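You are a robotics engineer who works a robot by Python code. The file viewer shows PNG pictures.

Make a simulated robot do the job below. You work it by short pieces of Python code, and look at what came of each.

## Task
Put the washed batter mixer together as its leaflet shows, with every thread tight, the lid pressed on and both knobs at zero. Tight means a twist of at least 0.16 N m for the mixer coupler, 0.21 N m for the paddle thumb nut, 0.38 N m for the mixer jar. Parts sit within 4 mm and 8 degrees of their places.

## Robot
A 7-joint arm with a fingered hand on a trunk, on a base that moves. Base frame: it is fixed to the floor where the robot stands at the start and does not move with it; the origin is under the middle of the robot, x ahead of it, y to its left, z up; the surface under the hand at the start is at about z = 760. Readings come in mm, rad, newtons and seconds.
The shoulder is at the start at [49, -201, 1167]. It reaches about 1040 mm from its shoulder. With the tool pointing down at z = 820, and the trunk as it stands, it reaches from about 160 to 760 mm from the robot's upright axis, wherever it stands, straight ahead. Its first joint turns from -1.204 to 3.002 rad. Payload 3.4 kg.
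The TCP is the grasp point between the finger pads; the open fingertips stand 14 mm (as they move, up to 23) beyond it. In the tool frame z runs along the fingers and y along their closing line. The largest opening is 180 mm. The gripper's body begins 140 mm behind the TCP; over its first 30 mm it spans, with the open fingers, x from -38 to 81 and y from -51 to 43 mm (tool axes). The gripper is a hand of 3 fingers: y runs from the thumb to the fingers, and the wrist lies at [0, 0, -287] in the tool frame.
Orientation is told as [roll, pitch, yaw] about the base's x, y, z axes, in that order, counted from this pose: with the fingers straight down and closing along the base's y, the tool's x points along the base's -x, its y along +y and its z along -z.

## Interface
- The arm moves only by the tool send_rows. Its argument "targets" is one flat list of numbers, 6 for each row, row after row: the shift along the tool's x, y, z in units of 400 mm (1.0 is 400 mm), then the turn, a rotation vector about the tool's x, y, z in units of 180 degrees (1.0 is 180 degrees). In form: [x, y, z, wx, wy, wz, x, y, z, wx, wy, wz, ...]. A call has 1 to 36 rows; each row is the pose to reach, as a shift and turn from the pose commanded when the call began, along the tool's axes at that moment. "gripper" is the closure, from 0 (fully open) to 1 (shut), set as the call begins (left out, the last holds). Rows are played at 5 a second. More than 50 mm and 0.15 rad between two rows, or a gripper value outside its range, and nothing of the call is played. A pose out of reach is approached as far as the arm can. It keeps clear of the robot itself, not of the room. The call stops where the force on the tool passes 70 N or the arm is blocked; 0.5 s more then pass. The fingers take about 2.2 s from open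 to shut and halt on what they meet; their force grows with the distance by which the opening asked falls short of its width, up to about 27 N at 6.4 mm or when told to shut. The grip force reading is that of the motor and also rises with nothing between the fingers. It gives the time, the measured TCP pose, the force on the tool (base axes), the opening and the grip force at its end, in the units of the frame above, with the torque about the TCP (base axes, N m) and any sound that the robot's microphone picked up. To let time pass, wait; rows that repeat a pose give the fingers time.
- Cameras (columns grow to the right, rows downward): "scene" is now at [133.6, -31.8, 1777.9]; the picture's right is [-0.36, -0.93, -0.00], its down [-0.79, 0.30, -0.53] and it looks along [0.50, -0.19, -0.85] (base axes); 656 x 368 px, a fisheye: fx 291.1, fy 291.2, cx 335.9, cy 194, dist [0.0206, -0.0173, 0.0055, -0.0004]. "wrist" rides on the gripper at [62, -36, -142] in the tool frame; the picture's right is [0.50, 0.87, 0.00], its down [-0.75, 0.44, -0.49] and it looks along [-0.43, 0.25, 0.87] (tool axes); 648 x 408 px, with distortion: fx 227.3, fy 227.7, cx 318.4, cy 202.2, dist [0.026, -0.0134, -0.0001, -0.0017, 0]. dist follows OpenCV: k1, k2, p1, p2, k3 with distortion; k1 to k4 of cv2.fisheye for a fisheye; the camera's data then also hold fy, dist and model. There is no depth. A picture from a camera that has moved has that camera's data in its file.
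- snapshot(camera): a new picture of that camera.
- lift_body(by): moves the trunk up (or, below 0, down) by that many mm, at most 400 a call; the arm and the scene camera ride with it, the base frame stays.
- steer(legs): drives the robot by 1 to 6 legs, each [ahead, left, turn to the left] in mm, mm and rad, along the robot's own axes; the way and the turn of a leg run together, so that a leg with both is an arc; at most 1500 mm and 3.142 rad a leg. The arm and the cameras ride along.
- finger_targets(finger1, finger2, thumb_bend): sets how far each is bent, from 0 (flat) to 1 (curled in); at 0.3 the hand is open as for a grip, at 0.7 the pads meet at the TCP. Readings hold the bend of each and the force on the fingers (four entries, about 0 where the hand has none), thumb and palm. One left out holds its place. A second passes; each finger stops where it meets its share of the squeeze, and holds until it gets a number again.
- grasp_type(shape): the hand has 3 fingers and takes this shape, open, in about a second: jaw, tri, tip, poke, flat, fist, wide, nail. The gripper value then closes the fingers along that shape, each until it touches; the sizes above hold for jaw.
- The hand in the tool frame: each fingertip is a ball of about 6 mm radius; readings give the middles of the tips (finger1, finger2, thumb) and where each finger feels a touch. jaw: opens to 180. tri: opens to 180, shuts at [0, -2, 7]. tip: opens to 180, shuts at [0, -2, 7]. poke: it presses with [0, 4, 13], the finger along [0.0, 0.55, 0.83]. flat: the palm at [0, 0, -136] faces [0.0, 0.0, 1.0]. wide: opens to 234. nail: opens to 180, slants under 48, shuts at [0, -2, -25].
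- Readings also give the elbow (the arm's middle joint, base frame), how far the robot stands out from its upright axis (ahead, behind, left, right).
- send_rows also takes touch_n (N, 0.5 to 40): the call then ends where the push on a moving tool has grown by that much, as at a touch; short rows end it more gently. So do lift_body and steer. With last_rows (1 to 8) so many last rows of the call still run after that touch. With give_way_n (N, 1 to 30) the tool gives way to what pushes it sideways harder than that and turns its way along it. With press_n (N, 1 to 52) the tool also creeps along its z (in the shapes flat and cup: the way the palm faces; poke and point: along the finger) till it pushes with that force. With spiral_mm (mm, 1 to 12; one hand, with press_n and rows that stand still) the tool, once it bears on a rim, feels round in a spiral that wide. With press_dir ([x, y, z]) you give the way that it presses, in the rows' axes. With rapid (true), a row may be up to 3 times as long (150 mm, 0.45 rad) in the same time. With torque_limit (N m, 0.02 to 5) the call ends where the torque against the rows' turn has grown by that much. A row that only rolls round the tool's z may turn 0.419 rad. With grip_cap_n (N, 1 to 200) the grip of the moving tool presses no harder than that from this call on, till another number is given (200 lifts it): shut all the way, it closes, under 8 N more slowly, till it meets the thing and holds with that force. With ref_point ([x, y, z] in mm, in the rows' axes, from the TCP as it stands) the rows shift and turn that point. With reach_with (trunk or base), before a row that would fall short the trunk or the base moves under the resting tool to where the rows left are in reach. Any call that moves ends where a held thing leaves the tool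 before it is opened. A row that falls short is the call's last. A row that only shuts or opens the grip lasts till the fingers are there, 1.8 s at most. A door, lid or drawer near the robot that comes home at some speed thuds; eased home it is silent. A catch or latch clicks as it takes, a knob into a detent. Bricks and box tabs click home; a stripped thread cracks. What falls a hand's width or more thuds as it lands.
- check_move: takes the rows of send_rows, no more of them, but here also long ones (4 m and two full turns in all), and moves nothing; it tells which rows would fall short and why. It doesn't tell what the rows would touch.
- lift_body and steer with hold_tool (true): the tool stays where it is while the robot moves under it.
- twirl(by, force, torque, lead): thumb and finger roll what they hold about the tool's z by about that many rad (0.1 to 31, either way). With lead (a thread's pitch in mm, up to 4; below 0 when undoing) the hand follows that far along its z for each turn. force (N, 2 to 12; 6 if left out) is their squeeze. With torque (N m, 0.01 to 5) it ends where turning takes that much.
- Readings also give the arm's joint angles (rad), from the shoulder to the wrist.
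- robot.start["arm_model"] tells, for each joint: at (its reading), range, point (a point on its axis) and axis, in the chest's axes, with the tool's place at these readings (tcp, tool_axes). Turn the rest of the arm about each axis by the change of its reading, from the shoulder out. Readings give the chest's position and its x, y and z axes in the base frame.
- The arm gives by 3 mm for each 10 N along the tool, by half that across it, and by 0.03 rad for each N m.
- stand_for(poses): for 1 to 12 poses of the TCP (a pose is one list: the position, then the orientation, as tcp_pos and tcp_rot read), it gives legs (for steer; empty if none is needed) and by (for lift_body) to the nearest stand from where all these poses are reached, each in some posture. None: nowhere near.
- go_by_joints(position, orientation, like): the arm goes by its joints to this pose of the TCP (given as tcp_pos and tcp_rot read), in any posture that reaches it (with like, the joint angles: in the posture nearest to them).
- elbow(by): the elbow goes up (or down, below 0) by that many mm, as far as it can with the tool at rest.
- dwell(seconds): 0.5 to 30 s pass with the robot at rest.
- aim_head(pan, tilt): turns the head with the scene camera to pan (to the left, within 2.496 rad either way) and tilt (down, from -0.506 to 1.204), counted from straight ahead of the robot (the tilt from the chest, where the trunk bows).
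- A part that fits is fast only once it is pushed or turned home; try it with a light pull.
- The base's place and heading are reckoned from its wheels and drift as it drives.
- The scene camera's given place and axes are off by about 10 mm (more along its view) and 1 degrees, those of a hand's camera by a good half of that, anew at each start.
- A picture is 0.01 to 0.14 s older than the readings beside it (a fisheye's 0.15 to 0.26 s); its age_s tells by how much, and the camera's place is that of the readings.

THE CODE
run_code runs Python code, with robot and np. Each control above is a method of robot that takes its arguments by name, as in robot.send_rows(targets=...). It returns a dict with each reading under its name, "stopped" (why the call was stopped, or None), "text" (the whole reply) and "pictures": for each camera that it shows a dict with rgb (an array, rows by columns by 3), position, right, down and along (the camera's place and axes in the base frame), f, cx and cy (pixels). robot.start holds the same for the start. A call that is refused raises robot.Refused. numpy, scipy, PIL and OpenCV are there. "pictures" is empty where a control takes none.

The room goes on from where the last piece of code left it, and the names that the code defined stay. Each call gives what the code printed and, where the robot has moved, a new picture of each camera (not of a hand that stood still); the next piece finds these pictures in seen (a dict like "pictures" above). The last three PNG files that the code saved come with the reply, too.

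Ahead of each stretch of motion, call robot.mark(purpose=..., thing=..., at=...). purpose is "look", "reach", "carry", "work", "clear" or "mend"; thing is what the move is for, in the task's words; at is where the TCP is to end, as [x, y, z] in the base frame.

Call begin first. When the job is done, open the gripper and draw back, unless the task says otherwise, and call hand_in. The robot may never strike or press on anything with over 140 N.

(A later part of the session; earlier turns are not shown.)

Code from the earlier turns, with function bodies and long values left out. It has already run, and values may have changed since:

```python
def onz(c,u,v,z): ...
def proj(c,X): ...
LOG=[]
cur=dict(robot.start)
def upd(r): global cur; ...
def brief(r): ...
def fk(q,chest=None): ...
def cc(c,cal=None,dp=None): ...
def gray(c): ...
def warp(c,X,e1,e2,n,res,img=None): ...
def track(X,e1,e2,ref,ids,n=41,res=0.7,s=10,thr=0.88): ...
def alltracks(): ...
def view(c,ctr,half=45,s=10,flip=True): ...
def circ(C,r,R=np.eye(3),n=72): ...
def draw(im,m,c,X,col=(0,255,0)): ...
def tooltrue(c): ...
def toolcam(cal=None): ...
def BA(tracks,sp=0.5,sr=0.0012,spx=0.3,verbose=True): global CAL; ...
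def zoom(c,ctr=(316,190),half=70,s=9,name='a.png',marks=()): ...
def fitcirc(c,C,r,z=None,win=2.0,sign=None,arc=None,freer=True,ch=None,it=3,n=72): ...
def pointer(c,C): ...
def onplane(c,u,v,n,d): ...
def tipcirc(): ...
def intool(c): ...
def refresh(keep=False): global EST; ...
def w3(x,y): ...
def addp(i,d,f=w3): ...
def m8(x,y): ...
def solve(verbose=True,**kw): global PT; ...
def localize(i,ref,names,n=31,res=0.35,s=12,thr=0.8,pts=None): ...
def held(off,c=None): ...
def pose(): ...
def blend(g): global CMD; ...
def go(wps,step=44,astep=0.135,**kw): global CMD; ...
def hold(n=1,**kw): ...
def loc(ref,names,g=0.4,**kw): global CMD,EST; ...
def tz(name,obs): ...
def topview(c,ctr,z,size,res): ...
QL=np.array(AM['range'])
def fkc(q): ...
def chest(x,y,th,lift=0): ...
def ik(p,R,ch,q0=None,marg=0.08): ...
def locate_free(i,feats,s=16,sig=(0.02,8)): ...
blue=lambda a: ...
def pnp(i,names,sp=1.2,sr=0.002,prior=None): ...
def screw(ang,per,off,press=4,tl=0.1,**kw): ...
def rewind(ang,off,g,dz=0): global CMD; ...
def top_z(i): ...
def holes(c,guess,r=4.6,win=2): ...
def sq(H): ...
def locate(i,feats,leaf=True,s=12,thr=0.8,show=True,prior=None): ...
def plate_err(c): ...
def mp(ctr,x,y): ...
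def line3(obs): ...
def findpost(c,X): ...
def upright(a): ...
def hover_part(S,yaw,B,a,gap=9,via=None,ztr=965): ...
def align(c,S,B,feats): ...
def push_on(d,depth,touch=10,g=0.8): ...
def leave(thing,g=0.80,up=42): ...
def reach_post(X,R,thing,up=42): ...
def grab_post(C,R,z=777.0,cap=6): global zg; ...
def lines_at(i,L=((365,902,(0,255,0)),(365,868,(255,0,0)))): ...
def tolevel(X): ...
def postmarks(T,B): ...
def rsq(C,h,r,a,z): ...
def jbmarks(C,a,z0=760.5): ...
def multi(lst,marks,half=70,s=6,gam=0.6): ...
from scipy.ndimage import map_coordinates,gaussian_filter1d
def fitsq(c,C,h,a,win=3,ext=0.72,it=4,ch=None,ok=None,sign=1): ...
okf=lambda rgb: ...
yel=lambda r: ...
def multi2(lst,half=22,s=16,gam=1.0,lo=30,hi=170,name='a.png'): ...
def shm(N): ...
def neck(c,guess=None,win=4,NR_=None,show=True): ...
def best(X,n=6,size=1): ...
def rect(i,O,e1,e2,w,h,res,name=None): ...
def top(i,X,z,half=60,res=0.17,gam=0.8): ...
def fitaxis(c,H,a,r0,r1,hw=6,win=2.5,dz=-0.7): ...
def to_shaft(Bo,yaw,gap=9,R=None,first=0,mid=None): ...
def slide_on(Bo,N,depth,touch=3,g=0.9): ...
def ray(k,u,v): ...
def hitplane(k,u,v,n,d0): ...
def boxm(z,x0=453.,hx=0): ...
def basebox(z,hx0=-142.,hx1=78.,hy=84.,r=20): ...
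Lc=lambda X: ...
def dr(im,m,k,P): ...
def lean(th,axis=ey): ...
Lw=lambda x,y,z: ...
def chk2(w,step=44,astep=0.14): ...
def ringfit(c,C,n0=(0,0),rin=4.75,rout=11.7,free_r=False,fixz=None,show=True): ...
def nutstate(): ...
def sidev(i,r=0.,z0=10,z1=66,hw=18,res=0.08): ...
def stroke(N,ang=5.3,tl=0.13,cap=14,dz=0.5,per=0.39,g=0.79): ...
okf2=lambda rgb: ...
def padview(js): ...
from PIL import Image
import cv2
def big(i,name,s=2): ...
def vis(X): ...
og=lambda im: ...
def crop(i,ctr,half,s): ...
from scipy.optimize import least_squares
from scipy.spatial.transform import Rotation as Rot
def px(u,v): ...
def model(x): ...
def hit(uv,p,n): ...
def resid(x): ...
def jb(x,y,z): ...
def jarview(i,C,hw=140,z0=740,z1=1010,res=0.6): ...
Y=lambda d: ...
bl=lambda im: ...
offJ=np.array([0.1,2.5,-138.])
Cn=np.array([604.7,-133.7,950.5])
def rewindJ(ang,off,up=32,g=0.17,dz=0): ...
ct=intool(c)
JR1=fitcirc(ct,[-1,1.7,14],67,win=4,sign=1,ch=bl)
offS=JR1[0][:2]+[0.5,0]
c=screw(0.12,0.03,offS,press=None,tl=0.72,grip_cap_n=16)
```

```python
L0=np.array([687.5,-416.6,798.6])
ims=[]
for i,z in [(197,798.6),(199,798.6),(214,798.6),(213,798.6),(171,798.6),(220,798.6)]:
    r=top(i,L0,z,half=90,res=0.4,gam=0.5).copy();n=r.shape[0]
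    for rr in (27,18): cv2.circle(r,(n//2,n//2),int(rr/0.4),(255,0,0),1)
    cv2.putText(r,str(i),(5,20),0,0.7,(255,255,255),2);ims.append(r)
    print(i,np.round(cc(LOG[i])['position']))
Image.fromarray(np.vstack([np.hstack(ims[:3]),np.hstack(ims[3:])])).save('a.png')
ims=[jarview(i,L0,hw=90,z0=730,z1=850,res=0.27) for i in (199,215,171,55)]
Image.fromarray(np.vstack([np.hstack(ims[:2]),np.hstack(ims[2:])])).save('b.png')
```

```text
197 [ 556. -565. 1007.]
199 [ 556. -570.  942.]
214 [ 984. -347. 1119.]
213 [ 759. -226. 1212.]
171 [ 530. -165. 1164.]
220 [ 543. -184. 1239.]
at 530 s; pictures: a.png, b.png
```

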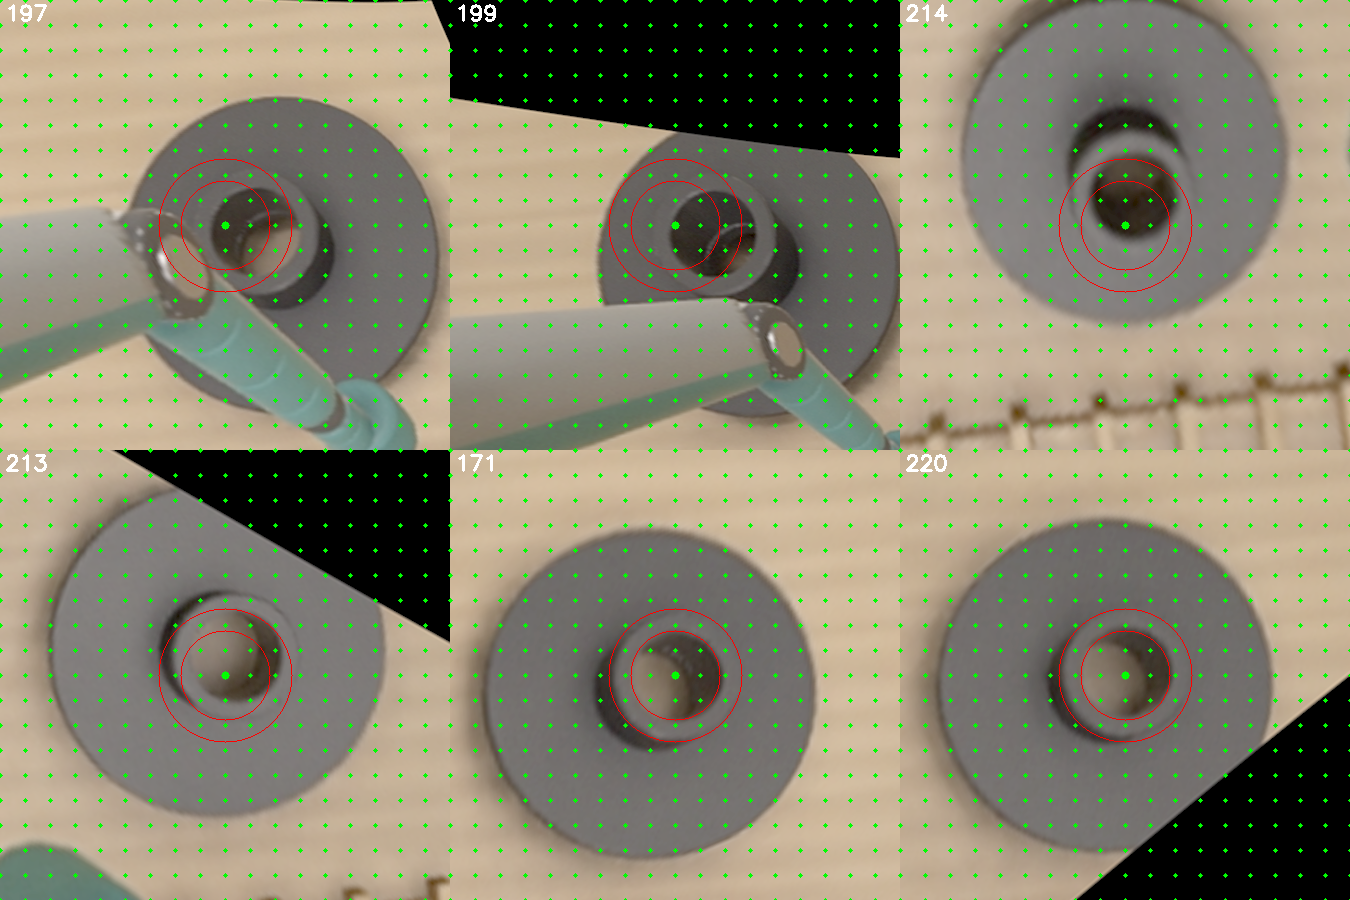

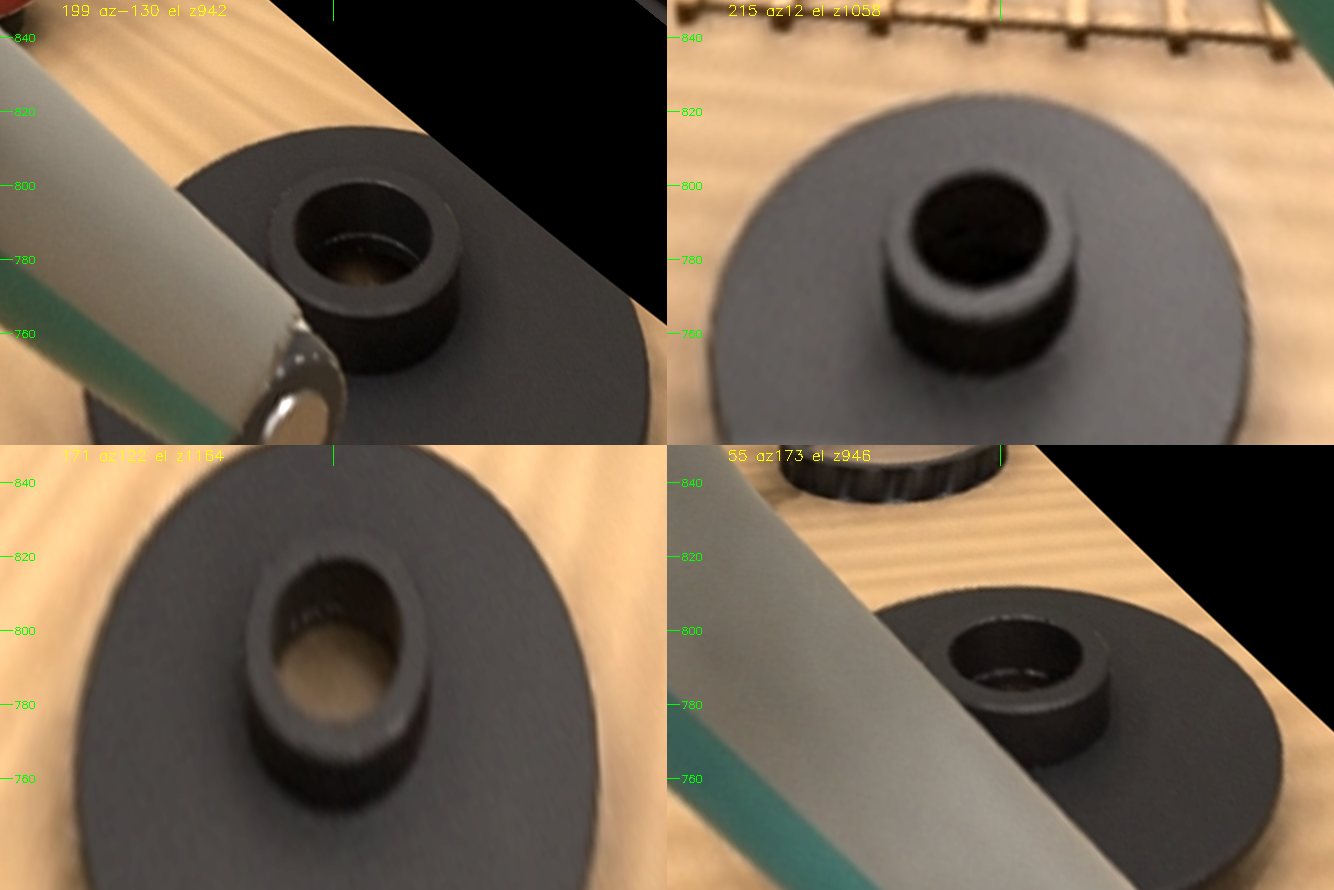

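```python
def meet(lst):
    A=np.zeros((3,3));b=np.zeros(3)
    for o,x in lst:
        d=(x-o)/np.linalg.norm(x-o);M_=np.eye(3)-np.outer(d,d);A+=M_;b+=M_@o
    X=np.linalg.solve(A,b);return X,[round(float(np.linalg.norm(np.cross(X-o,(x-o)/np.linalg.norm(x-o)))),1) for o,x in lst]
obs={197:(684.7,-429.4),199:(683.9,-431.8),214:(698.7,-419.4),213:(694.7,-421.4),171:(687.5,-417.4),220:(688.3,-417.0)}
LH,res=meet([(cc(LOG[i])['position'],np.array([*v,798.6])) for i,v in obs.items()]);print(LH,res)
l=[]
for i in (197,214,171,220,223):
    C,r,e=fitcirc(LOG[i],[LH[0],LH[1],774],70,win=5,sign=1,ch=lambda im:im[...,0]);print(i,C,r,e);l.append((cc(LOG[i])['position'],C))
print(meet(l))
```

```text
[ 691.58 -423.09  789.63] [1.2, 0.3, 1.9, 3.0, 0.5, 1.2]
197 [ 689.86 -423.47  774.  ] 70.85009246453238 0.2254312523461453
214 [ 693.14 -421.27  774.  ] 71.14254338815815 0.2630743833337237
171 [ 690.4  -422.78  774.  ] 70.81110371974387 0.23933960993894532
220 [ 691.12 -420.78  774.  ] 71.17205380378086 0.26216112880131615
223 [ 692.96 -421.05  774.  ] 71.83516926151393 0.5896852802798704
(array([ 691.68, -422.31,  772.25]), [0.7, 0.7, 1.6, 0.6, 1.4])
at 530 s; pictures: none, as the robot has not moved
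```

```python
robot.mark(purpose='clear',thing='jar',at=[603,-134,1128])
p,R=pose()
R1=Y(195)
c=go([(p,R),(p,R),(p+[1,-1,20],R1),(p+[1,-1,48],R1)],gripper=0.17)
RIM=fitcirc(c,[603.5,-134,1093],67,win=4,sign=1,ch=bl);print(RIM)
N1=fitcirc(c,Cn,45.8,win=2.5,sign=-1,ch=lambda im:im[...,2]);print(N1)
zoom(c,(318,150),90,6,marks=[circ(RIM[0],RIM[1]),circ(N1[0],N1[1]),rsq(N1[0],60,18,np.radians(6),935)])
```

```text
stopped: None | t=532.0 tcp_pos=[604.6, -135.0, 1126.7] tcp_rot=[-0.002, 0.006, -2.899] force=[-0.1, 0.5, -0.2] wrist_torque=[-0.01, -0.02, 0.01] finger_gap=148.8 finger_force=0.1 finger forces=[0.0, 0.0, 0.1, 0.0, 0.1, 0.0] joint angles=[1.148, 1.03, -1.031, 2.145, -1.669, 1.827, -0.49]
   > joints allow a turn about the tool's z of: [3.491, -2.443]
pic 225 tool [ 604.65 -134.33 1127.62] [-0.0033, 0.0058, -2.9003]
   err [ 1.61 -0.93  0.39]
(array([ 603.14, -133.48, 1093.  ]), np.float64(67.89132492096357), np.float64(0.22002642150198506))
(array([ 602.96, -133.47,  950.5 ]), np.float64(45.97896969745828), np.float64(0.12346834407565221))
at 532 s; pictures: scene, wrist, a.png
```

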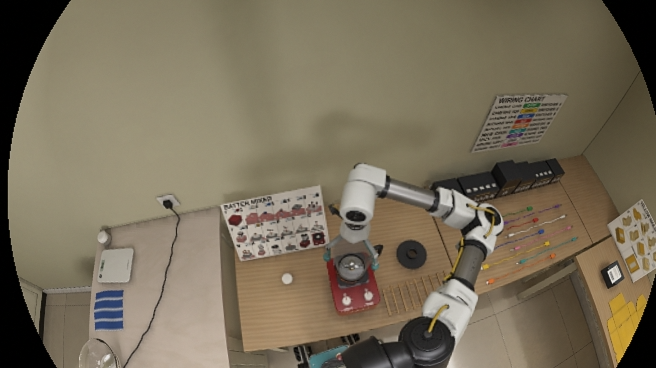

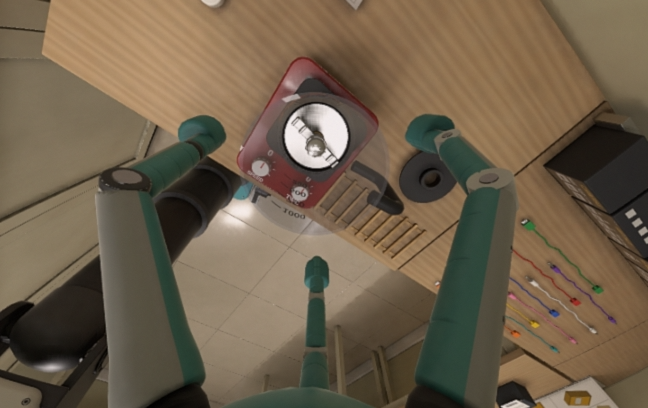

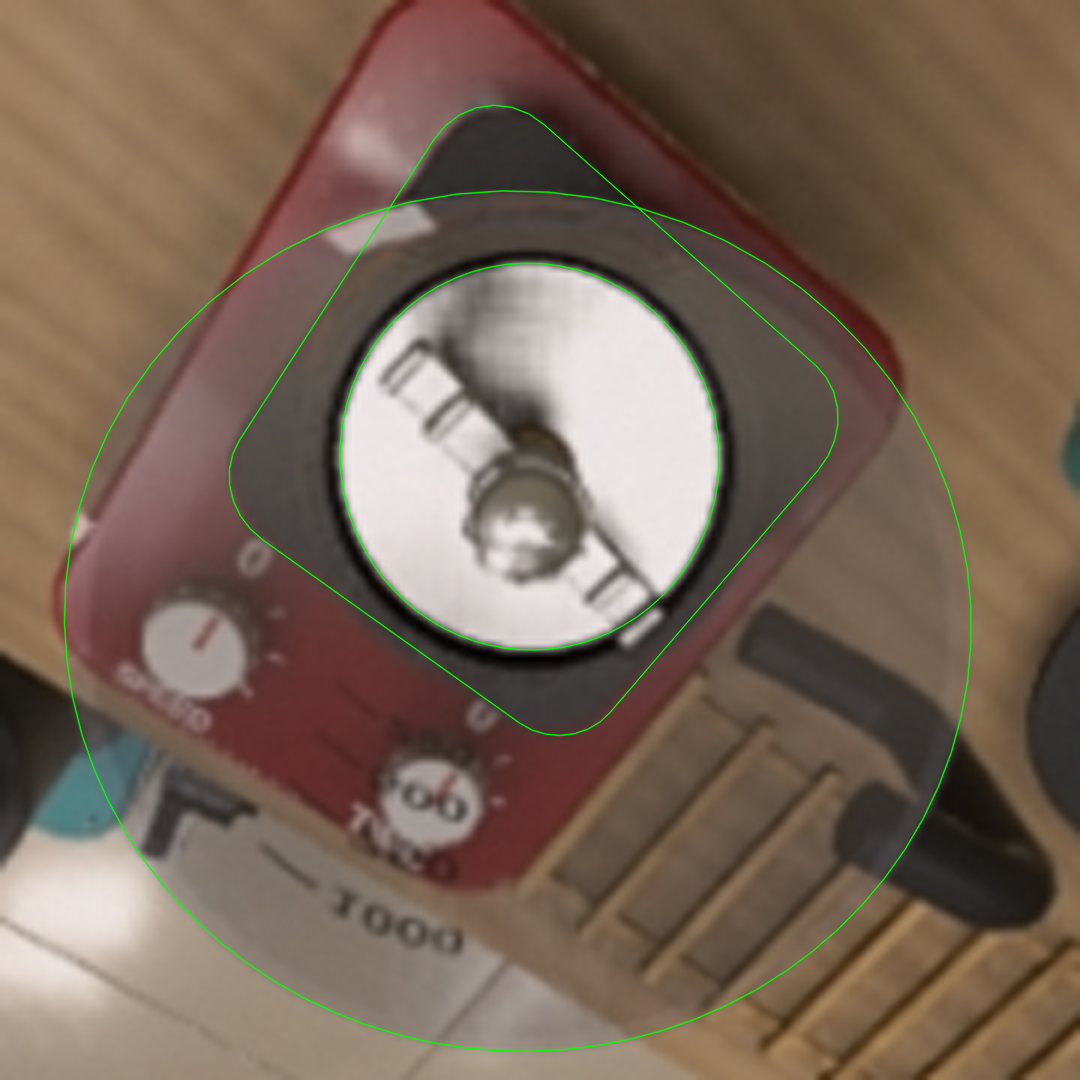

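```python
robot.mark(purpose='reach',thing='lid',at=[692,-422,791])
p,R=pose()
R1=Y(195)
w=[(np.array([625,-205,1134.]),R1),(np.array([660,-320,1125.]),R1),(np.array([686,-400,1040.]),R1),(np.array([692,-422,930.]),R1),(np.array([692,-422,835.]),R1,32)]
print(chk2(w+[(np.array([692,-422,788.]),R1)])['text'])
c=go(w,gripper=0.6)
LD=fitcirc(c,[692,-422,773.5],71,win=5,sign=1,ch=lambda im:im[...,0]);print(LD)
r=top(len(LOG)-1,LD[0],789.6,half=45,res=0.1,gam=0.5).copy();n=r.shape[0]
for rr in (25,18): cv2.circle(r,(n//2,n//2),int(rr/0.1),(255,0,0),1)
Image.fromarray(r).save('a.png')
```

```text
every row is in reach
every row is in reach
fingertips at the last pose, as now bent (base frame): [[766.0, -445.0, 780.0], [630.0, -480.0, 780.0], [667.0, -345.0, 780.0]]
stopped: None | t=535.3 tcp_pos=[687.7, -421.3, 833.0] tcp_rot=[-0.005, 0.002, -2.891] force=[-0.2, -0.2, 0.6] wrist_torque=[-0.01, 0.0, 0.03] finger_gap=71.0 finger_force=0.1 finger forces=[0.0, 0.0, 0.1, 0.0, 0.1, 0.0] joint angles=[0.705, 1.377, -1.318, 1.494, -1.702, 0.96, -1.407]
   > joints allow a turn about the tool's z of: [4.363, -1.571]
pic 226 tool [ 687.42 -421.09  832.29] [-0.0046, 0.0023, -2.89]
   err [-4.58  0.91 -2.71]
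(array([ 692.06, -422.44,  773.5 ]), np.float64(70.85822562839617), np.float64(0.24103018255699937))
at 535 s; pictures: scene, wrist, a.png
```

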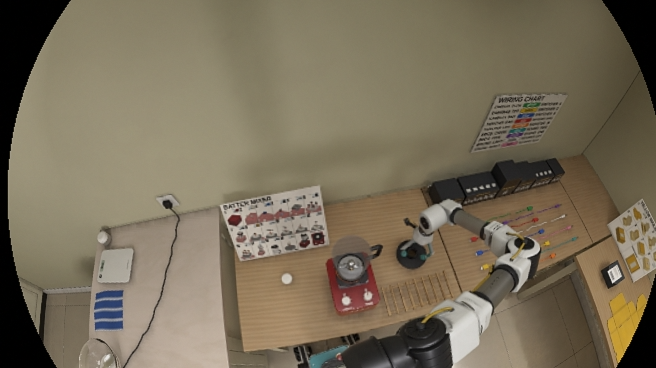

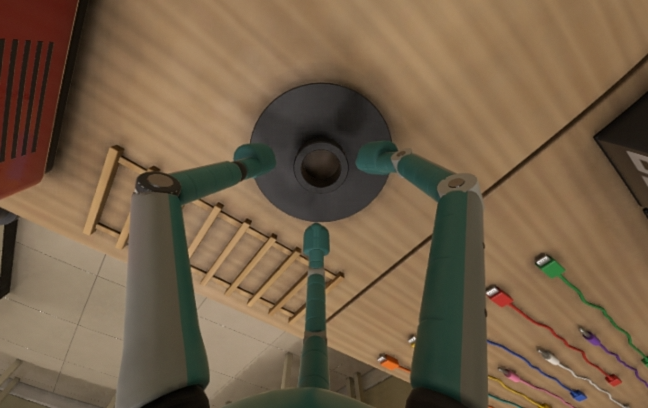

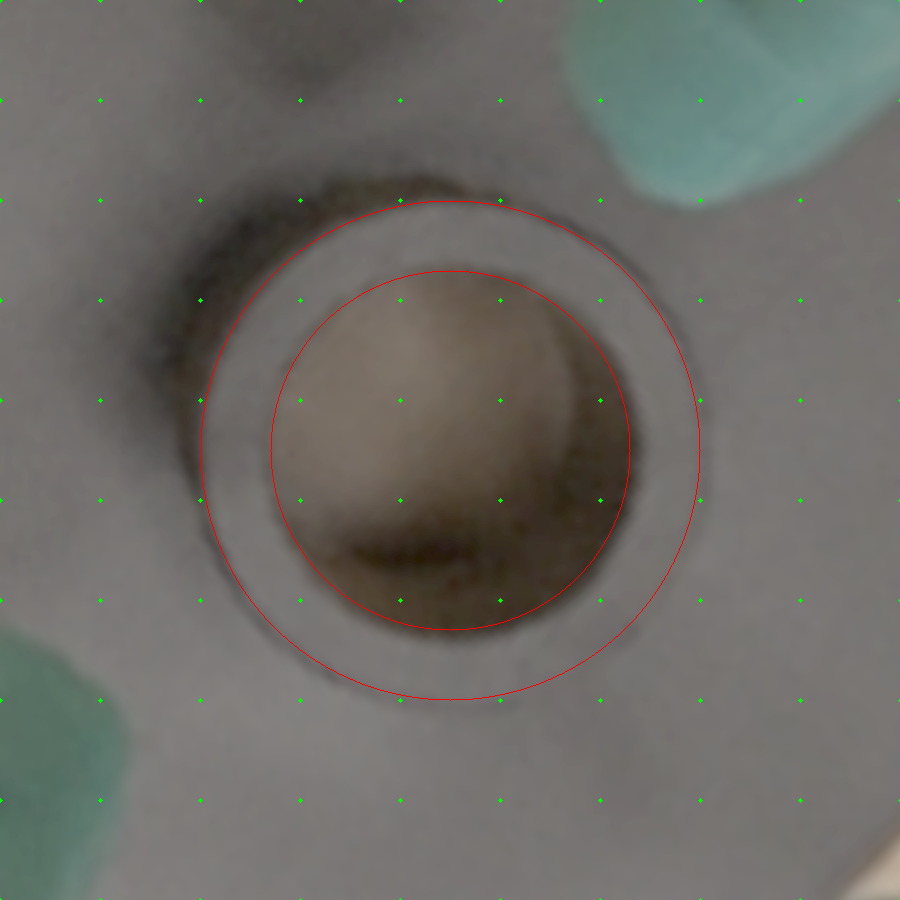

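```python
p,R=pose()
t1=np.array([691.9,-422.6,803.]); t2=np.array([691.9,-422.6,787.5])
c=go([(t1,R1,10),(t2,R1,4)],touch_n=2.5,gripper=0.65)
LD=fitcirc(c,[692,-422,773.5],71,win=4,sign=1,ch=lambda im:im[...,0]);print(LD,cur['touch'])
```

```text
stopped: None | t=537.9 tcp_pos=[691.8, -425.2, 788.9] tcp_rot=[0.001, 0.0, -2.882] force=[0.1, 0.3, -0.1] wrist_torque=[-0.01, -0.01, 0.02] finger_gap=63.7 finger_force=0.1 finger forces=[0.0, 0.2, 0.1, 0.0, 0.0, 0.1] joint angles=[0.665, 1.299, -1.332, 1.375, -1.7, 0.902, -1.457]
   > joints allow a turn about the tool's z of: [4.363, -1.396]
pic 227 tool [ 694.63 -424.49  789.1 ] [0.0012, 0.0006, -2.8813]
   err [ 2.73 -1.89  1.6 ]
Traceback (most recent call last):
  File "code235", line 5, in <module>
    LD=fitcirc(c,[692,-422,773.5],71,win=4,sign=1,ch=lambda im:im[...,0]);print(LD,cur['touch'])
                                                                                   ~~~^^^^^^^^^
KeyError: 'touch'
at 538 s; pictures: scene, wrist
```

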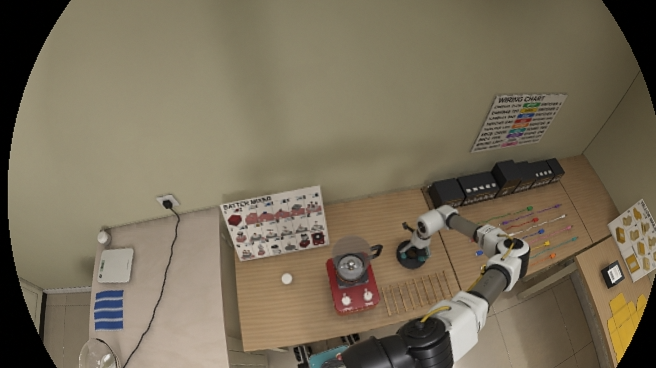

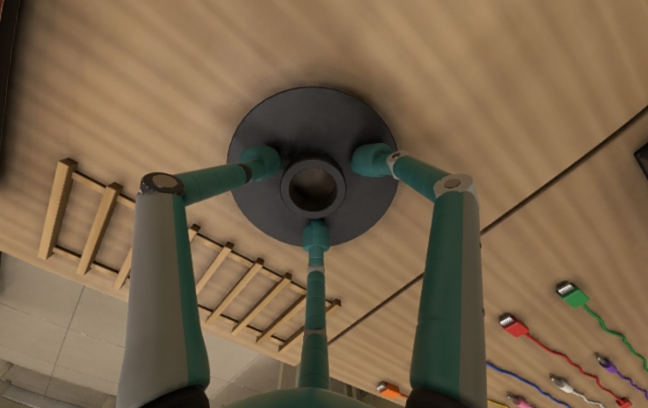

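```python
print(LD); d=LD[0]-held([0,0.7,0]); print(d)
p,R=pose()
t=p+[d[0],d[1],-0.5]
c=go([(t,R),(t,R),(t,R)],gripper=0.85,grip_cap_n=18)
print(cur.get('touch'),cur['fingertips'])
ct=intool(c);LDt=fitcirc(ct,[0,0.7,-15.5],70.9,win=4,sign=1,ch=lambda im:im[...,0]);print(LDt)
```

```text
(array([ 693.9 , -422.36,  773.5 ]), np.float64(70.91809782739948), np.float64(0.09969601319521407))
[ -0.9   2.8 -15.6]
stopped: None | t=539.1 tcp_pos=[690.5, -421.1, 789.3] tcp_rot=[0.003, 0.0, -2.882] force=[1.0, 0.6, 1.8] wrist_torque=[-0.07, -0.09, 0.04] finger_gap=47.6 finger_force=18.0 finger forces=[18.5, 16.7, 0.0, 0.0, 18.3, 0.1] joint angles=[0.667, 1.297, -1.332, 1.386, -1.712, 0.902, -1.44]
   > mean force: [0.25, 0.25, 1.81]
   > touch: [[22.0, 14.2, 8.7], [-22.1, 13.5, 7.0], [0.7, -26.6, 5.3]]
   > joints allow a turn about the tool's z of: [4.363, -1.396]
pic 228 tool [ 692.67 -420.29  789.86] [0.0042, 0.0014, -2.881]
   err [0.72 0.16 2.3 ]
[[22.0, 14.2, 8.7], [-22.1, 13.5, 7.0], [0.7, -26.6, 5.3]] [[24.2, 14.4, 7.6], [-24.1, 15.2, 6.7], [0.4, -29.5, 6.0]]
(array([ -0.1 ,  -0.12, -15.5 ]), np.float64(71.01988389649789), np.float64(0.1838689075429611))
at 539 s; pictures: scene, wrist
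```

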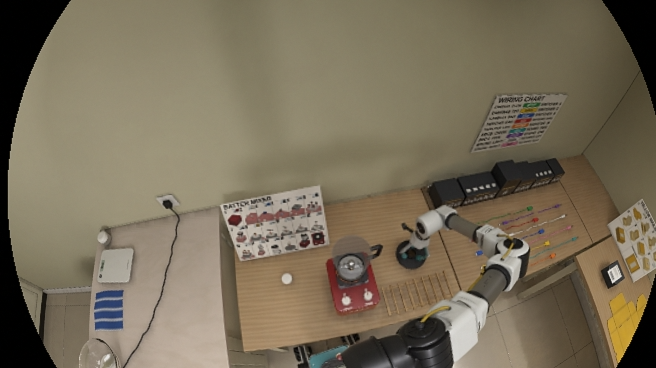

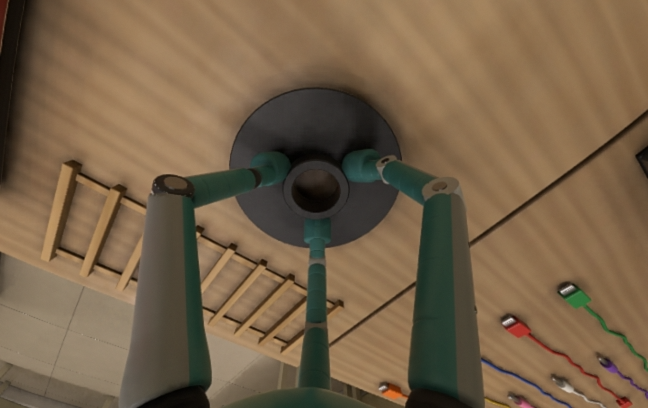

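```python
robot.mark(purpose='carry',thing='lid',at=[603,-133.5,1114])
p,R=pose()
RC=np.array([603.2,-133.6,1095.5])
w=[(p+[0,0,16],R,8),(p+[-2,4,70],R1,30),(np.array([685,-405,980.]),R1),(np.array([667,-355,1110.]),R1),(np.array([640,-265,1158.]),R1),(np.array([610,-160,1160.]),R1),(RC+[0.5,-2,55],R1,20),(RC+[0,0,39],R1,9)]
print(chk2(w)['text'])
c=go(w)
print(cur.get('touch'))
ct=intool(c);LDt=fitcirc(ct,[0,0,-15.5],71,win=3,sign=1,ch=lambda im:im[...,0]);print(LDt)
big(len(LOG)-1,'a.png')
```

```text
every row is in reach
every row is in reach
fingertips at the last pose, as now bent (base frame): [[631.0, -142.0, 1127.0], [583.0, -155.0, 1127.0], [595.0, -106.0, 1128.0]]
stopped: None | t=543.8 tcp_pos=[601.4, -133.1, 1134.3] tcp_rot=[0.001, -0.002, -2.882] force=[-0.2, 0.0, -1.0] wrist_torque=[-0.01, 0.02, 0.0] finger_gap=47.6 finger_force=17.6 finger forces=[16.7, 15.5, 0.0, 0.1, 18.8, 0.0] joint angles=[1.19, 1.026, -1.075, 2.142, -1.651, 1.819, -0.496]
   > touch: [[22.7, 13.0, 6.5], [-21.3, 13.0, 7.4], [0.8, -26.4, 5.7]]
   > joints allow a turn about the tool's z of: [3.491, -2.443]
pic 229 tool [ 602.89 -131.37 1133.45] [0.0005, -0.0005, -2.8826]
   err [-0.31  2.23 -1.05]
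[[22.7, 13.0, 6.5], [-21.3, 13.0, 7.4], [0.8, -26.4, 5.7]]
(array([ -0.25,  -0.4 , -15.5 ]), np.float64(71.03252208238115), np.float64(0.1688618497876732))
at 544 s; pictures: scene, wrist, a.png
```

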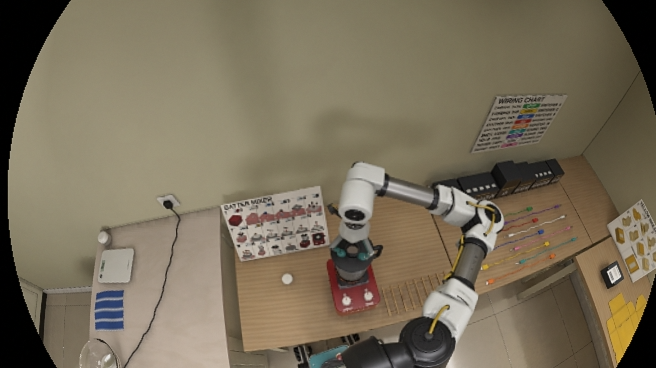

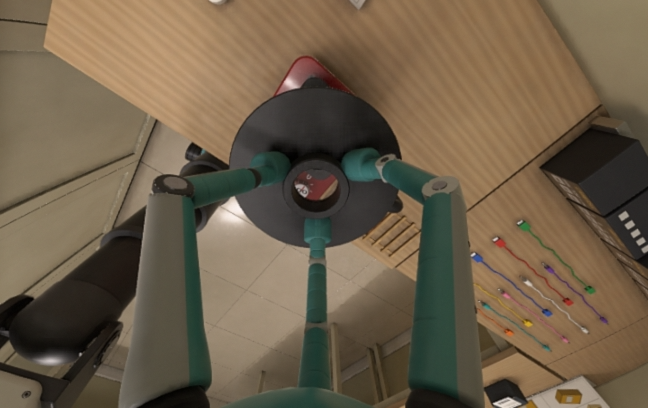

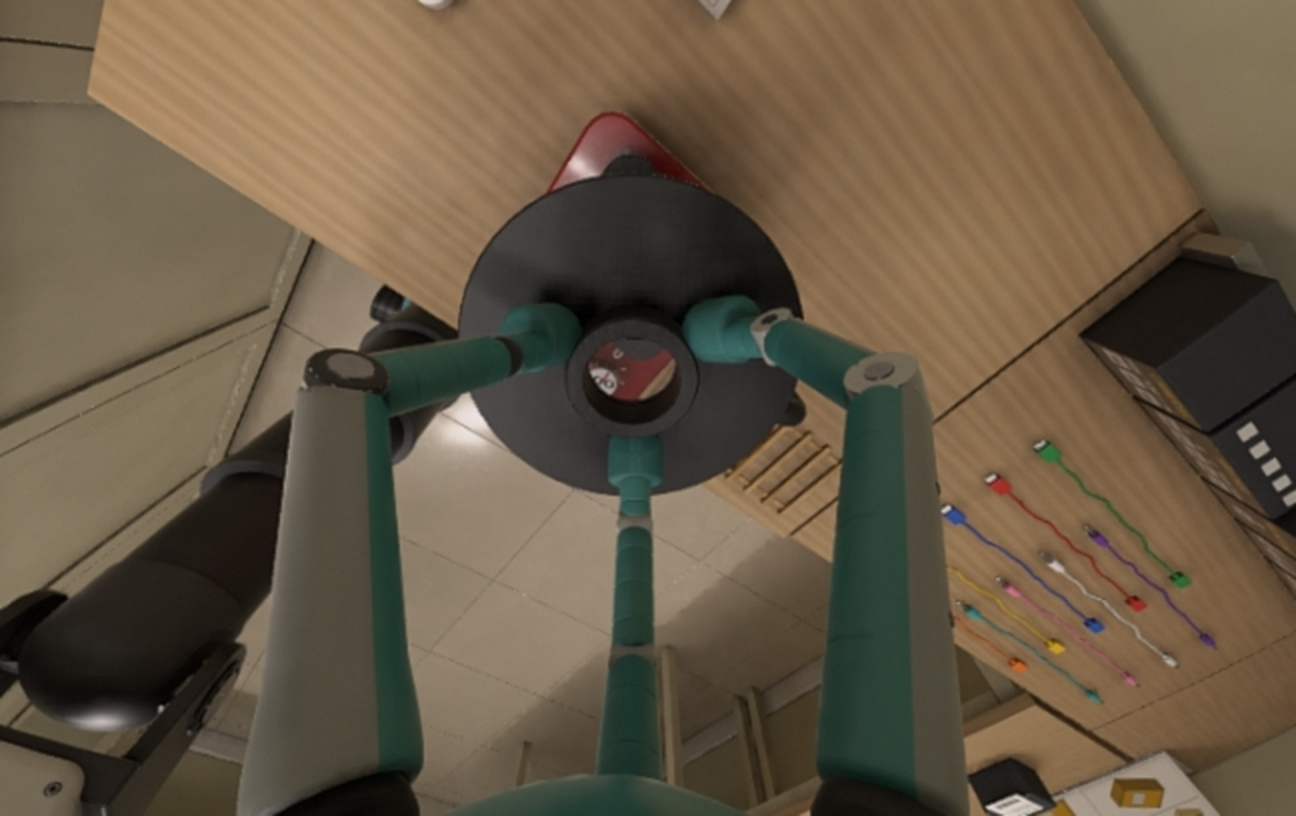

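```python
def shift(i,j,X,z,half,res=0.25,rng=6,mask=None):
    k1=cc(LOG[i]);k2=cc(LOG[j]);g1=gray(LOG[i]);g2=gray(LOG[j])
    u,v=np.meshgrid(np.arange(-half,half,res*2),np.arange(-half,half,res*2));P=np.stack([X[0]+u,X[1]+v,np.full(u.shape,z)],-1).reshape(-1,3)
    uv2=proj(k2,P);ok=np.ones(len(P),bool) if mask is None else mask(uv2)
    P=P[ok];I2=map_coordinates(g2,[uv2[ok,1],uv2[ok,0]],order=3);I2=(I2-I2.mean())/I2.std()
    def f(d):
        uv=proj(k1,P-[d[0],d[1],0]);I=map_coordinates(g1,[uv[:,1],uv[:,0]],order=1);return -np.mean((I-I.mean())/I.std()*I2)
    from scipy.optimize import minimize
    b=min(((f((a,b_)),a,b_) for a in np.arange(-rng,rng+.1,1.5) for b_ in np.arange(-rng,rng+.1,1.5)))
    s=minimize(f,b[1:],method='Nelder-Mead',options=dict(initial_simplex=np.array([b[1:],[b[1]+1,b[2]],[b[1],b[2]+1]]),xatol=0.02));return np.round(s.x,2),round(-s.fun,3),len(P)
lidpoly=proj(intool(LOG[229]),circ(LDt[0],73.5)).astype(np.float32)
out=lambda uv:np.array([cv2.pointPolygonTest(lidpoly,(float(a),float(b)),False)<0 for a,b in uv])
hd=onz(cc(LOG[229]),397,207,1068);print(hd)
print('handle',shift(225,229,hd,1068,9,mask=out))
print('corner',shift(225,229,Lw(66,77,886.5),886.5,20,mask=out))
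print('flange',shift(225,229,Lw(55,55,935),935,10,mask=out))
print('knob0',shift(225,229,onz(cc(LOG[229]),309,177,886.5),886.5,7))
print('rack',shift(225,229,onz(cc(LOG[229]),390,238,770),770,35))
print('lid centre',held(LDt[0]))
Image.fromarray(np.hstack([top(225,hd,1068,half=30,res=0.1),top(229,hd,1068,half=30,res=0.1)])).save('a.png')
```

```text
[ 630.05 -233.99 1068.  ]
handle (array([-0.55,  1.31]), np.float64(0.995), 958)
corner (array([-0.99,  0.99]), np.float64(0.946), 6400)
flange (array([-0.41,  0.8 ]), np.float64(0.984), 1312)
knob0 (array([-0.04,  1.15]), np.float64(0.971), 784)
rack (array([-0.22,  1.3 ]), np.float64(0.979), 19600)
lid centre [ 603.02 -130.93 1117.95]
at 544 s; pictures: a.png
```

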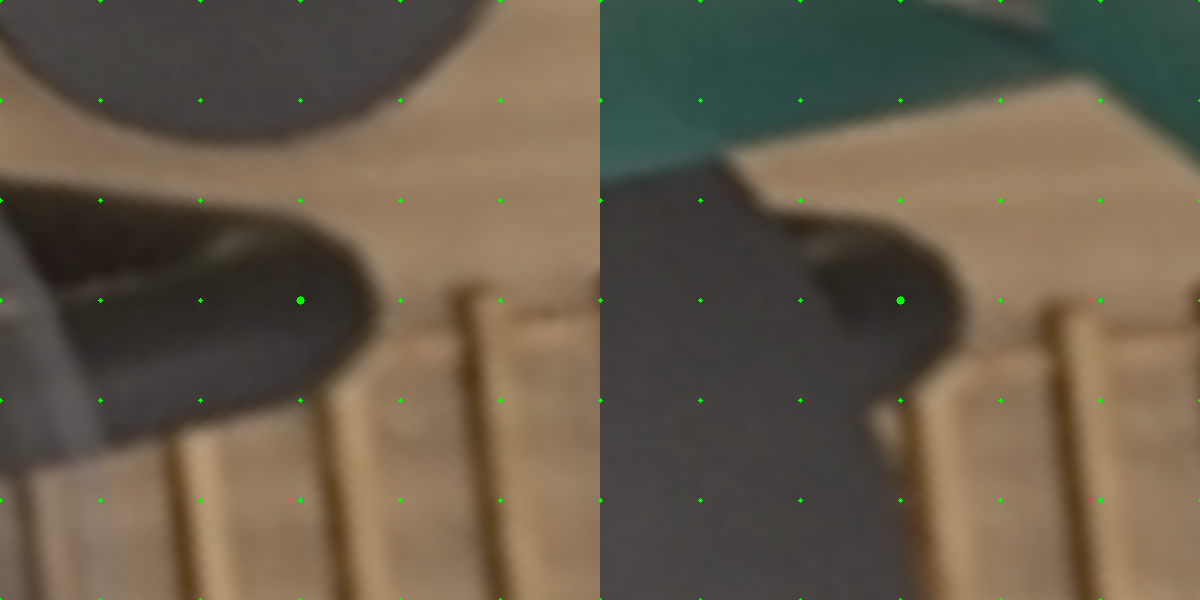

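```python
p,R=pose()
t=p+[-0.35,-1.35,0]
c=go([(t+[0,0,-3],R),(t+[0,0,-23],R,2.2)],touch_n=4)
print(cur.get('touch'),'lid',held(LDt[0]))
i=len(LOG)-1
print('handle',shift(225,i,hd,1068,9,mask=out),'flange',shift(225,i,Lw(55,55,935),935,10,mask=out),'rack',shift(225,i,onz(cc(LOG[229]),390,238,770),770,30,mask=out))
```

```text
stopped: None | t=546.4 tcp_pos=[601.7, -135.8, 1112.8] tcp_rot=[0.001, -0.002, -2.882] force=[-0.5, 0.1, 0.2] wrist_torque=[-0.01, -0.01, 0.02] finger_gap=47.6 finger_force=17.3 finger forces=[16.7, 15.4, 0.0, 0.0, 19.0, 0.1] joint angles=[1.15, 1.044, -1.091, 2.149, -1.691, 1.78, -0.511]
   > touch: [[22.3, 12.5, 7.4], [-20.6, 11.8, 7.2], [0.3, -26.9, 6.5]]
   > joints allow a turn about the tool's z of: [3.491, -2.443]
pic 230 tool [ 602.19 -134.68 1112.05] [0.0001, -0.0008, -2.8815]
   err [-0.55 -0.51  0.92]
[[22.3, 12.5, 7.4], [-20.6, 11.8, 7.2], [0.3, -26.9, 6.5]] lid [ 602.31 -134.23 1096.55]
handle (array([-0.98,  0.16]), np.float64(0.931), 1296) flange (array([-1.  ,  0.84]), np.float64(0.98), 1450) rack (array([1.41, 1.12]), np.float64(0.977), 14400)
at 546 s; pictures: scene, wrist
```

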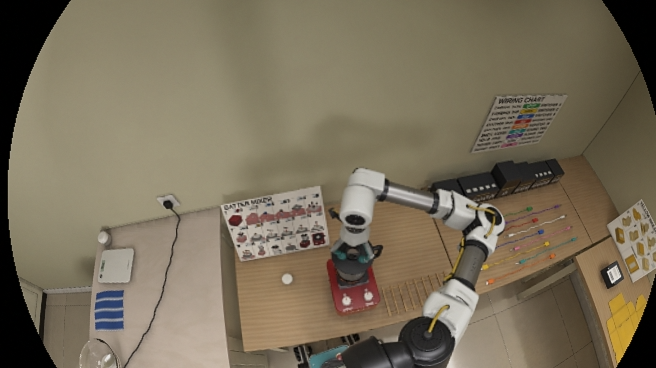

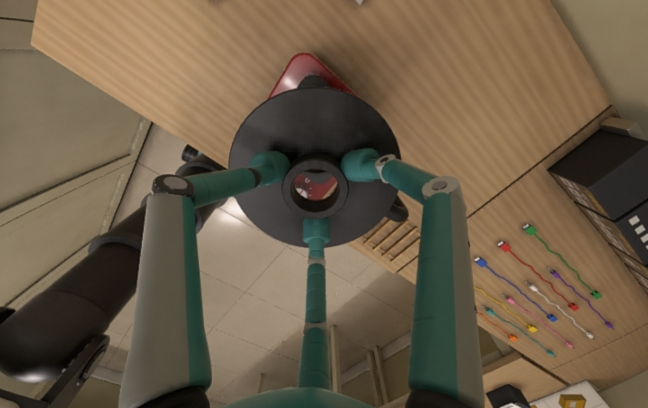

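```python
robot.mark(purpose='work',thing='lid',at=[602,-134,1108])
p,R=pose()
c=go([(p+[0,0.6,-12],R,1.5)],touch_n=15)
print(cur.get('touch'),'lid',held(LDt[0]))
print([l for l in cur['text'].split('\n') if 'sound' in l.lower() or 'click' in l.lower() or 'heard' in l.lower()])
ct=intool(c);print(fitcirc(ct,LDt[0],71,win=3,sign=1,ch=lambda im:im[...,0]))
```

```text
stopped: stopped in row 7: the force on the tool changed by as much as was asked; the commanded pose now lies on the row's line, as far along as the tool got | t=548.3 tcp_pos=[602.9, -135.7, 1110.7] tcp_rot=[0.0, 0.0, -2.882] force=[0.6, 1.8, 2.6] wrist_torque=[0.05, -0.01, -0.01] finger_gap=49.0 finger_force=17.3 finger forces=[17.5, 15.1, 0.0, 0.0, 19.0, 0.0] joint angles=[1.148, 1.042, -1.091, 2.145, -1.693, 1.778, -0.513]
   > touch: [[21.6, 11.3, 6.2], [-21.5, 12.3, 5.8], [0.4, -26.9, 6.1]]
   > joints allow a turn about the tool's z of: [3.491, -2.443]
   > heard: snap
   > stopped in row 7: the force on the tool changed by as much as was asked; the commanded pose now lies on the row's line, as far along as the tool got
pic 231 tool [ 602.59 -134.07 1111.91] [-0.0008, 0.001, -2.8818]
   err [ 0.04 -0.33 12.45]
[[21.6, 11.3, 6.2], [-21.5, 12.3, 5.8], [0.4, -26.9, 6.1]] lid [ 602.74 -133.61 1096.41]
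['heard: snap']
(array([  0.09,  -0.75, -15.5 ]), np.float64(71.20702497109619), np.float64(0.14706492861569212))
at 548 s; pictures: scene, wrist
```

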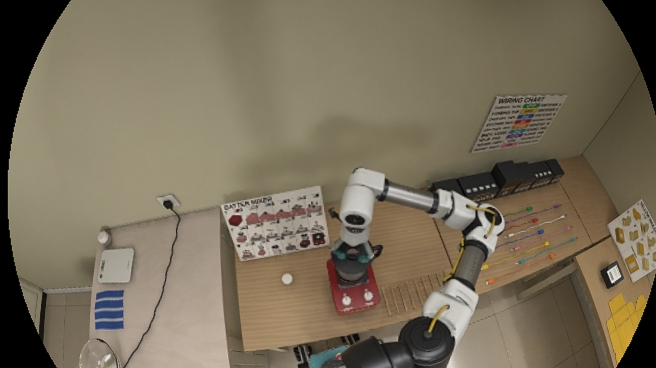

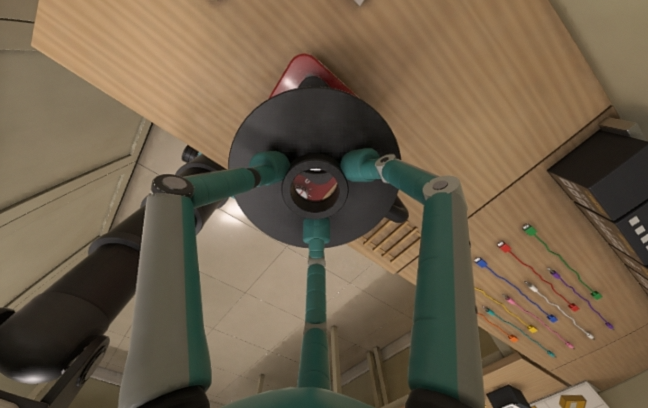

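```python
def links(q,ch):
    J=fkc(q)[2];return [ch[0]+ch[1]@j[0] for j in J]
def clear(q,ch):
    L=links(q,ch);pts=np.vstack([np.linspace(L[a],L[a+1],12) for a in range(1,6)])
    r=np.linalg.norm(pts[:,:2]-RC[:2],axis=1)-71;dz=pts[:,2]-1100
    return np.min(np.hypot(np.maximum(r,0),np.maximum(dz,0)))
def ik3(p,R,ch,q3,q0):
    pc=ch[1].T@(np.array(p,float)-ch[0]);Rt=ch[1].T@R
    lo=QL[:,0]+.05;hi=QL[:,1]-.05;lo[6]=-9;hi[6]=9
    def f(q):
        a,b,_=fkc(q);return np.r_[a-pc,200*Rot.from_matrix(Rt.T@b).as_rotvec(),50*(q[2]-q3)]
    s=least_squares(f,np.clip(q0,lo+1e-3,hi-1e-3),bounds=(lo,hi));return s.x,np.linalg.norm(s.fun[:6])
CAP=np.array([627,133,785.])
qn=np.array(cur['joint angles'])
for base in [(189.5,-37,0.28,210),(189.5,-37,0.28,236),(140,0,0.28,210),(150,40,0.28,210),(134,-28,0.28,210),(190,50,0.2,210)]:
    ch=chest(*base);print(base)
    for q3 in (-0.6,-1.1,-1.5,-1.9):
        q,e=ik3(CAP,Y(195),ch,q3,qn);L=links(q,ch)
        print('  ',np.round(q,2),round(e,1),'elbow',np.round(L[3]),'wr',np.round(L[5]),'clear',round(clear(q,ch)))
```

```text
(189.5, -37, 0.28, 210)
   [ 0.49  0.1  -0.66  1.51 -2.81  1.77 -0.89] 1.1 elbow [ 464. -187. 1032.] wr [ 628.  132. 1072.] clear 0
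   [ 0.78  0.27 -1.1   1.44 -2.42  1.58 -0.59] 0.0 elbow [ 554. -218. 1093.] wr [ 627.  133. 1072.] clear 0
   [ 1.05  0.31 -1.5   1.4  -2.13  1.37 -0.42] 0.0 elbow [ 613. -213. 1162.] wr [ 627.  133. 1072.] clear 17
   [ 1.31  0.25 -1.9   1.38 -1.86  1.12 -0.3 ] 0.0 elbow [ 650. -183. 1237.] wr [ 627.  133. 1072.] clear 72
(189.5, -37, 0.28, 236)
   [ 0.49  0.1  -0.67  1.45 -2.81  1.7  -0.9 ] 1.5 elbow [ 462. -188. 1057.] wr [ 629.  131. 1072.] clear 1
   [ 0.75  0.25 -1.1   1.38 -2.45  1.53 -0.62] 0.0 elbow [ 545. -214. 1111.] wr [ 627.  133. 1072.] clear 0
   [ 1.01  0.29 -1.5   1.34 -2.16  1.33 -0.44] 0.0 elbow [ 604. -209. 1176.] wr [ 627.  133. 1072.] clear 22
   [ 1.26  0.24 -1.9   1.32 -1.88  1.09 -0.33] 0.0 elbow [ 643. -179. 1246.] wr [ 627.  133. 1072.] clear 75
(140, 0, 0.28, 210)
   [ 0.53  0.16 -0.6   1.46 -2.77  1.74 -0.98] 0.0 elbow [ 435. -171. 1042.] wr [ 627.  133. 1072.] clear 22
   [ 0.83  0.35 -1.1   1.39 -2.35  1.52 -0.68] 0.0 elbow [ 521. -207. 1111.] wr [ 627.  133. 1072.] clear 0
   [ 1.08  0.39 -1.5   1.36 -2.07  1.32 -0.54] 0.0 elbow [ 571. -205. 1176.] wr [ 627.  133. 1072.] clear 22
   [ 1.33  0.34 -1.9   1.34 -1.81  1.08 -0.44] 0.0 elbow [ 605. -179. 1245.] wr [ 627.  133. 1072.] clear 69
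(150, 40, 0.28, 210)
   [ 0.48  0.26 -0.6   1.56 -2.71  1.75 -0.97] 0.0 elbow [ 437. -171. 1039.] wr [ 627.  133. 1072.] clear 20
   [ 0.79  0.45 -1.1   1.5  -2.33  1.52 -0.67] 0.0 elbow [ 525. -208. 1112.] wr [ 627.  133. 1072.] clear 0
   [ 1.06  0.49 -1.5   1.47 -2.09  1.31 -0.52] 0.0 elbow [ 577. -205. 1178.] wr [ 627.  133. 1072.] clear 23
   [ 1.32  0.44 -1.9   1.45 -1.85  1.08 -0.42] 0.0 elbow [ 614. -178. 1247.] wr [ 627.  133. 1072.] clear 71
(134, -28, 0.28, 210)
   [ 0.57  0.1  -0.6   1.38 -2.8   1.73 -0.98] 0.0 elbow [ 434. -171. 1047.] wr [ 627.  133. 1072.] clear 24
   [ 0.85  0.27 -1.1   1.3  -2.36  1.52 -0.69] 0.0 elbow [ 518. -206. 1113.] wr [ 627.  133. 1072.] clear 0
   [ 1.09  0.31 -1.5   1.27 -2.06  1.32 -0.55] 0.0 elbow [ 566. -204. 1176.] wr [ 627.  133. 1072.] clear 22
   [ 1.33  0.27 -1.9   1.25 -1.77  1.09 -0.47] 0.0 elbow [ 598. -179. 1243.] wr [ 627.  133. 1072.] clear 68
(190, 50, 0.2, 210)
   [ 0.4   0.19 -0.6   1.65 -2.81  1.8  -1.01] 0.0 elbow [ 428. -163. 1022.] wr [ 627.  133. 1072.] clear 30
   [ 0.74  0.4  -1.1   1.58 -2.4   1.58 -0.66] 0.0 elbow [ 530. -212. 1094.] wr [ 627.  133. 1072.] clear 0
   [ 1.02  0.44 -1.5   1.55 -2.15  1.36 -0.48] 0.0 elbow [ 591. -211. 1163.] wr [ 627.  133. 1072.] clear 14
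   [ 1.3   0.38 -1.9   1.53 -1.92  1.12 -0.35] 0.0 elbow [ 635. -183. 1238.] wr [ 627.  133. 1072.] clear 68
at 548 s; pictures: none, as the robot has not moved
```

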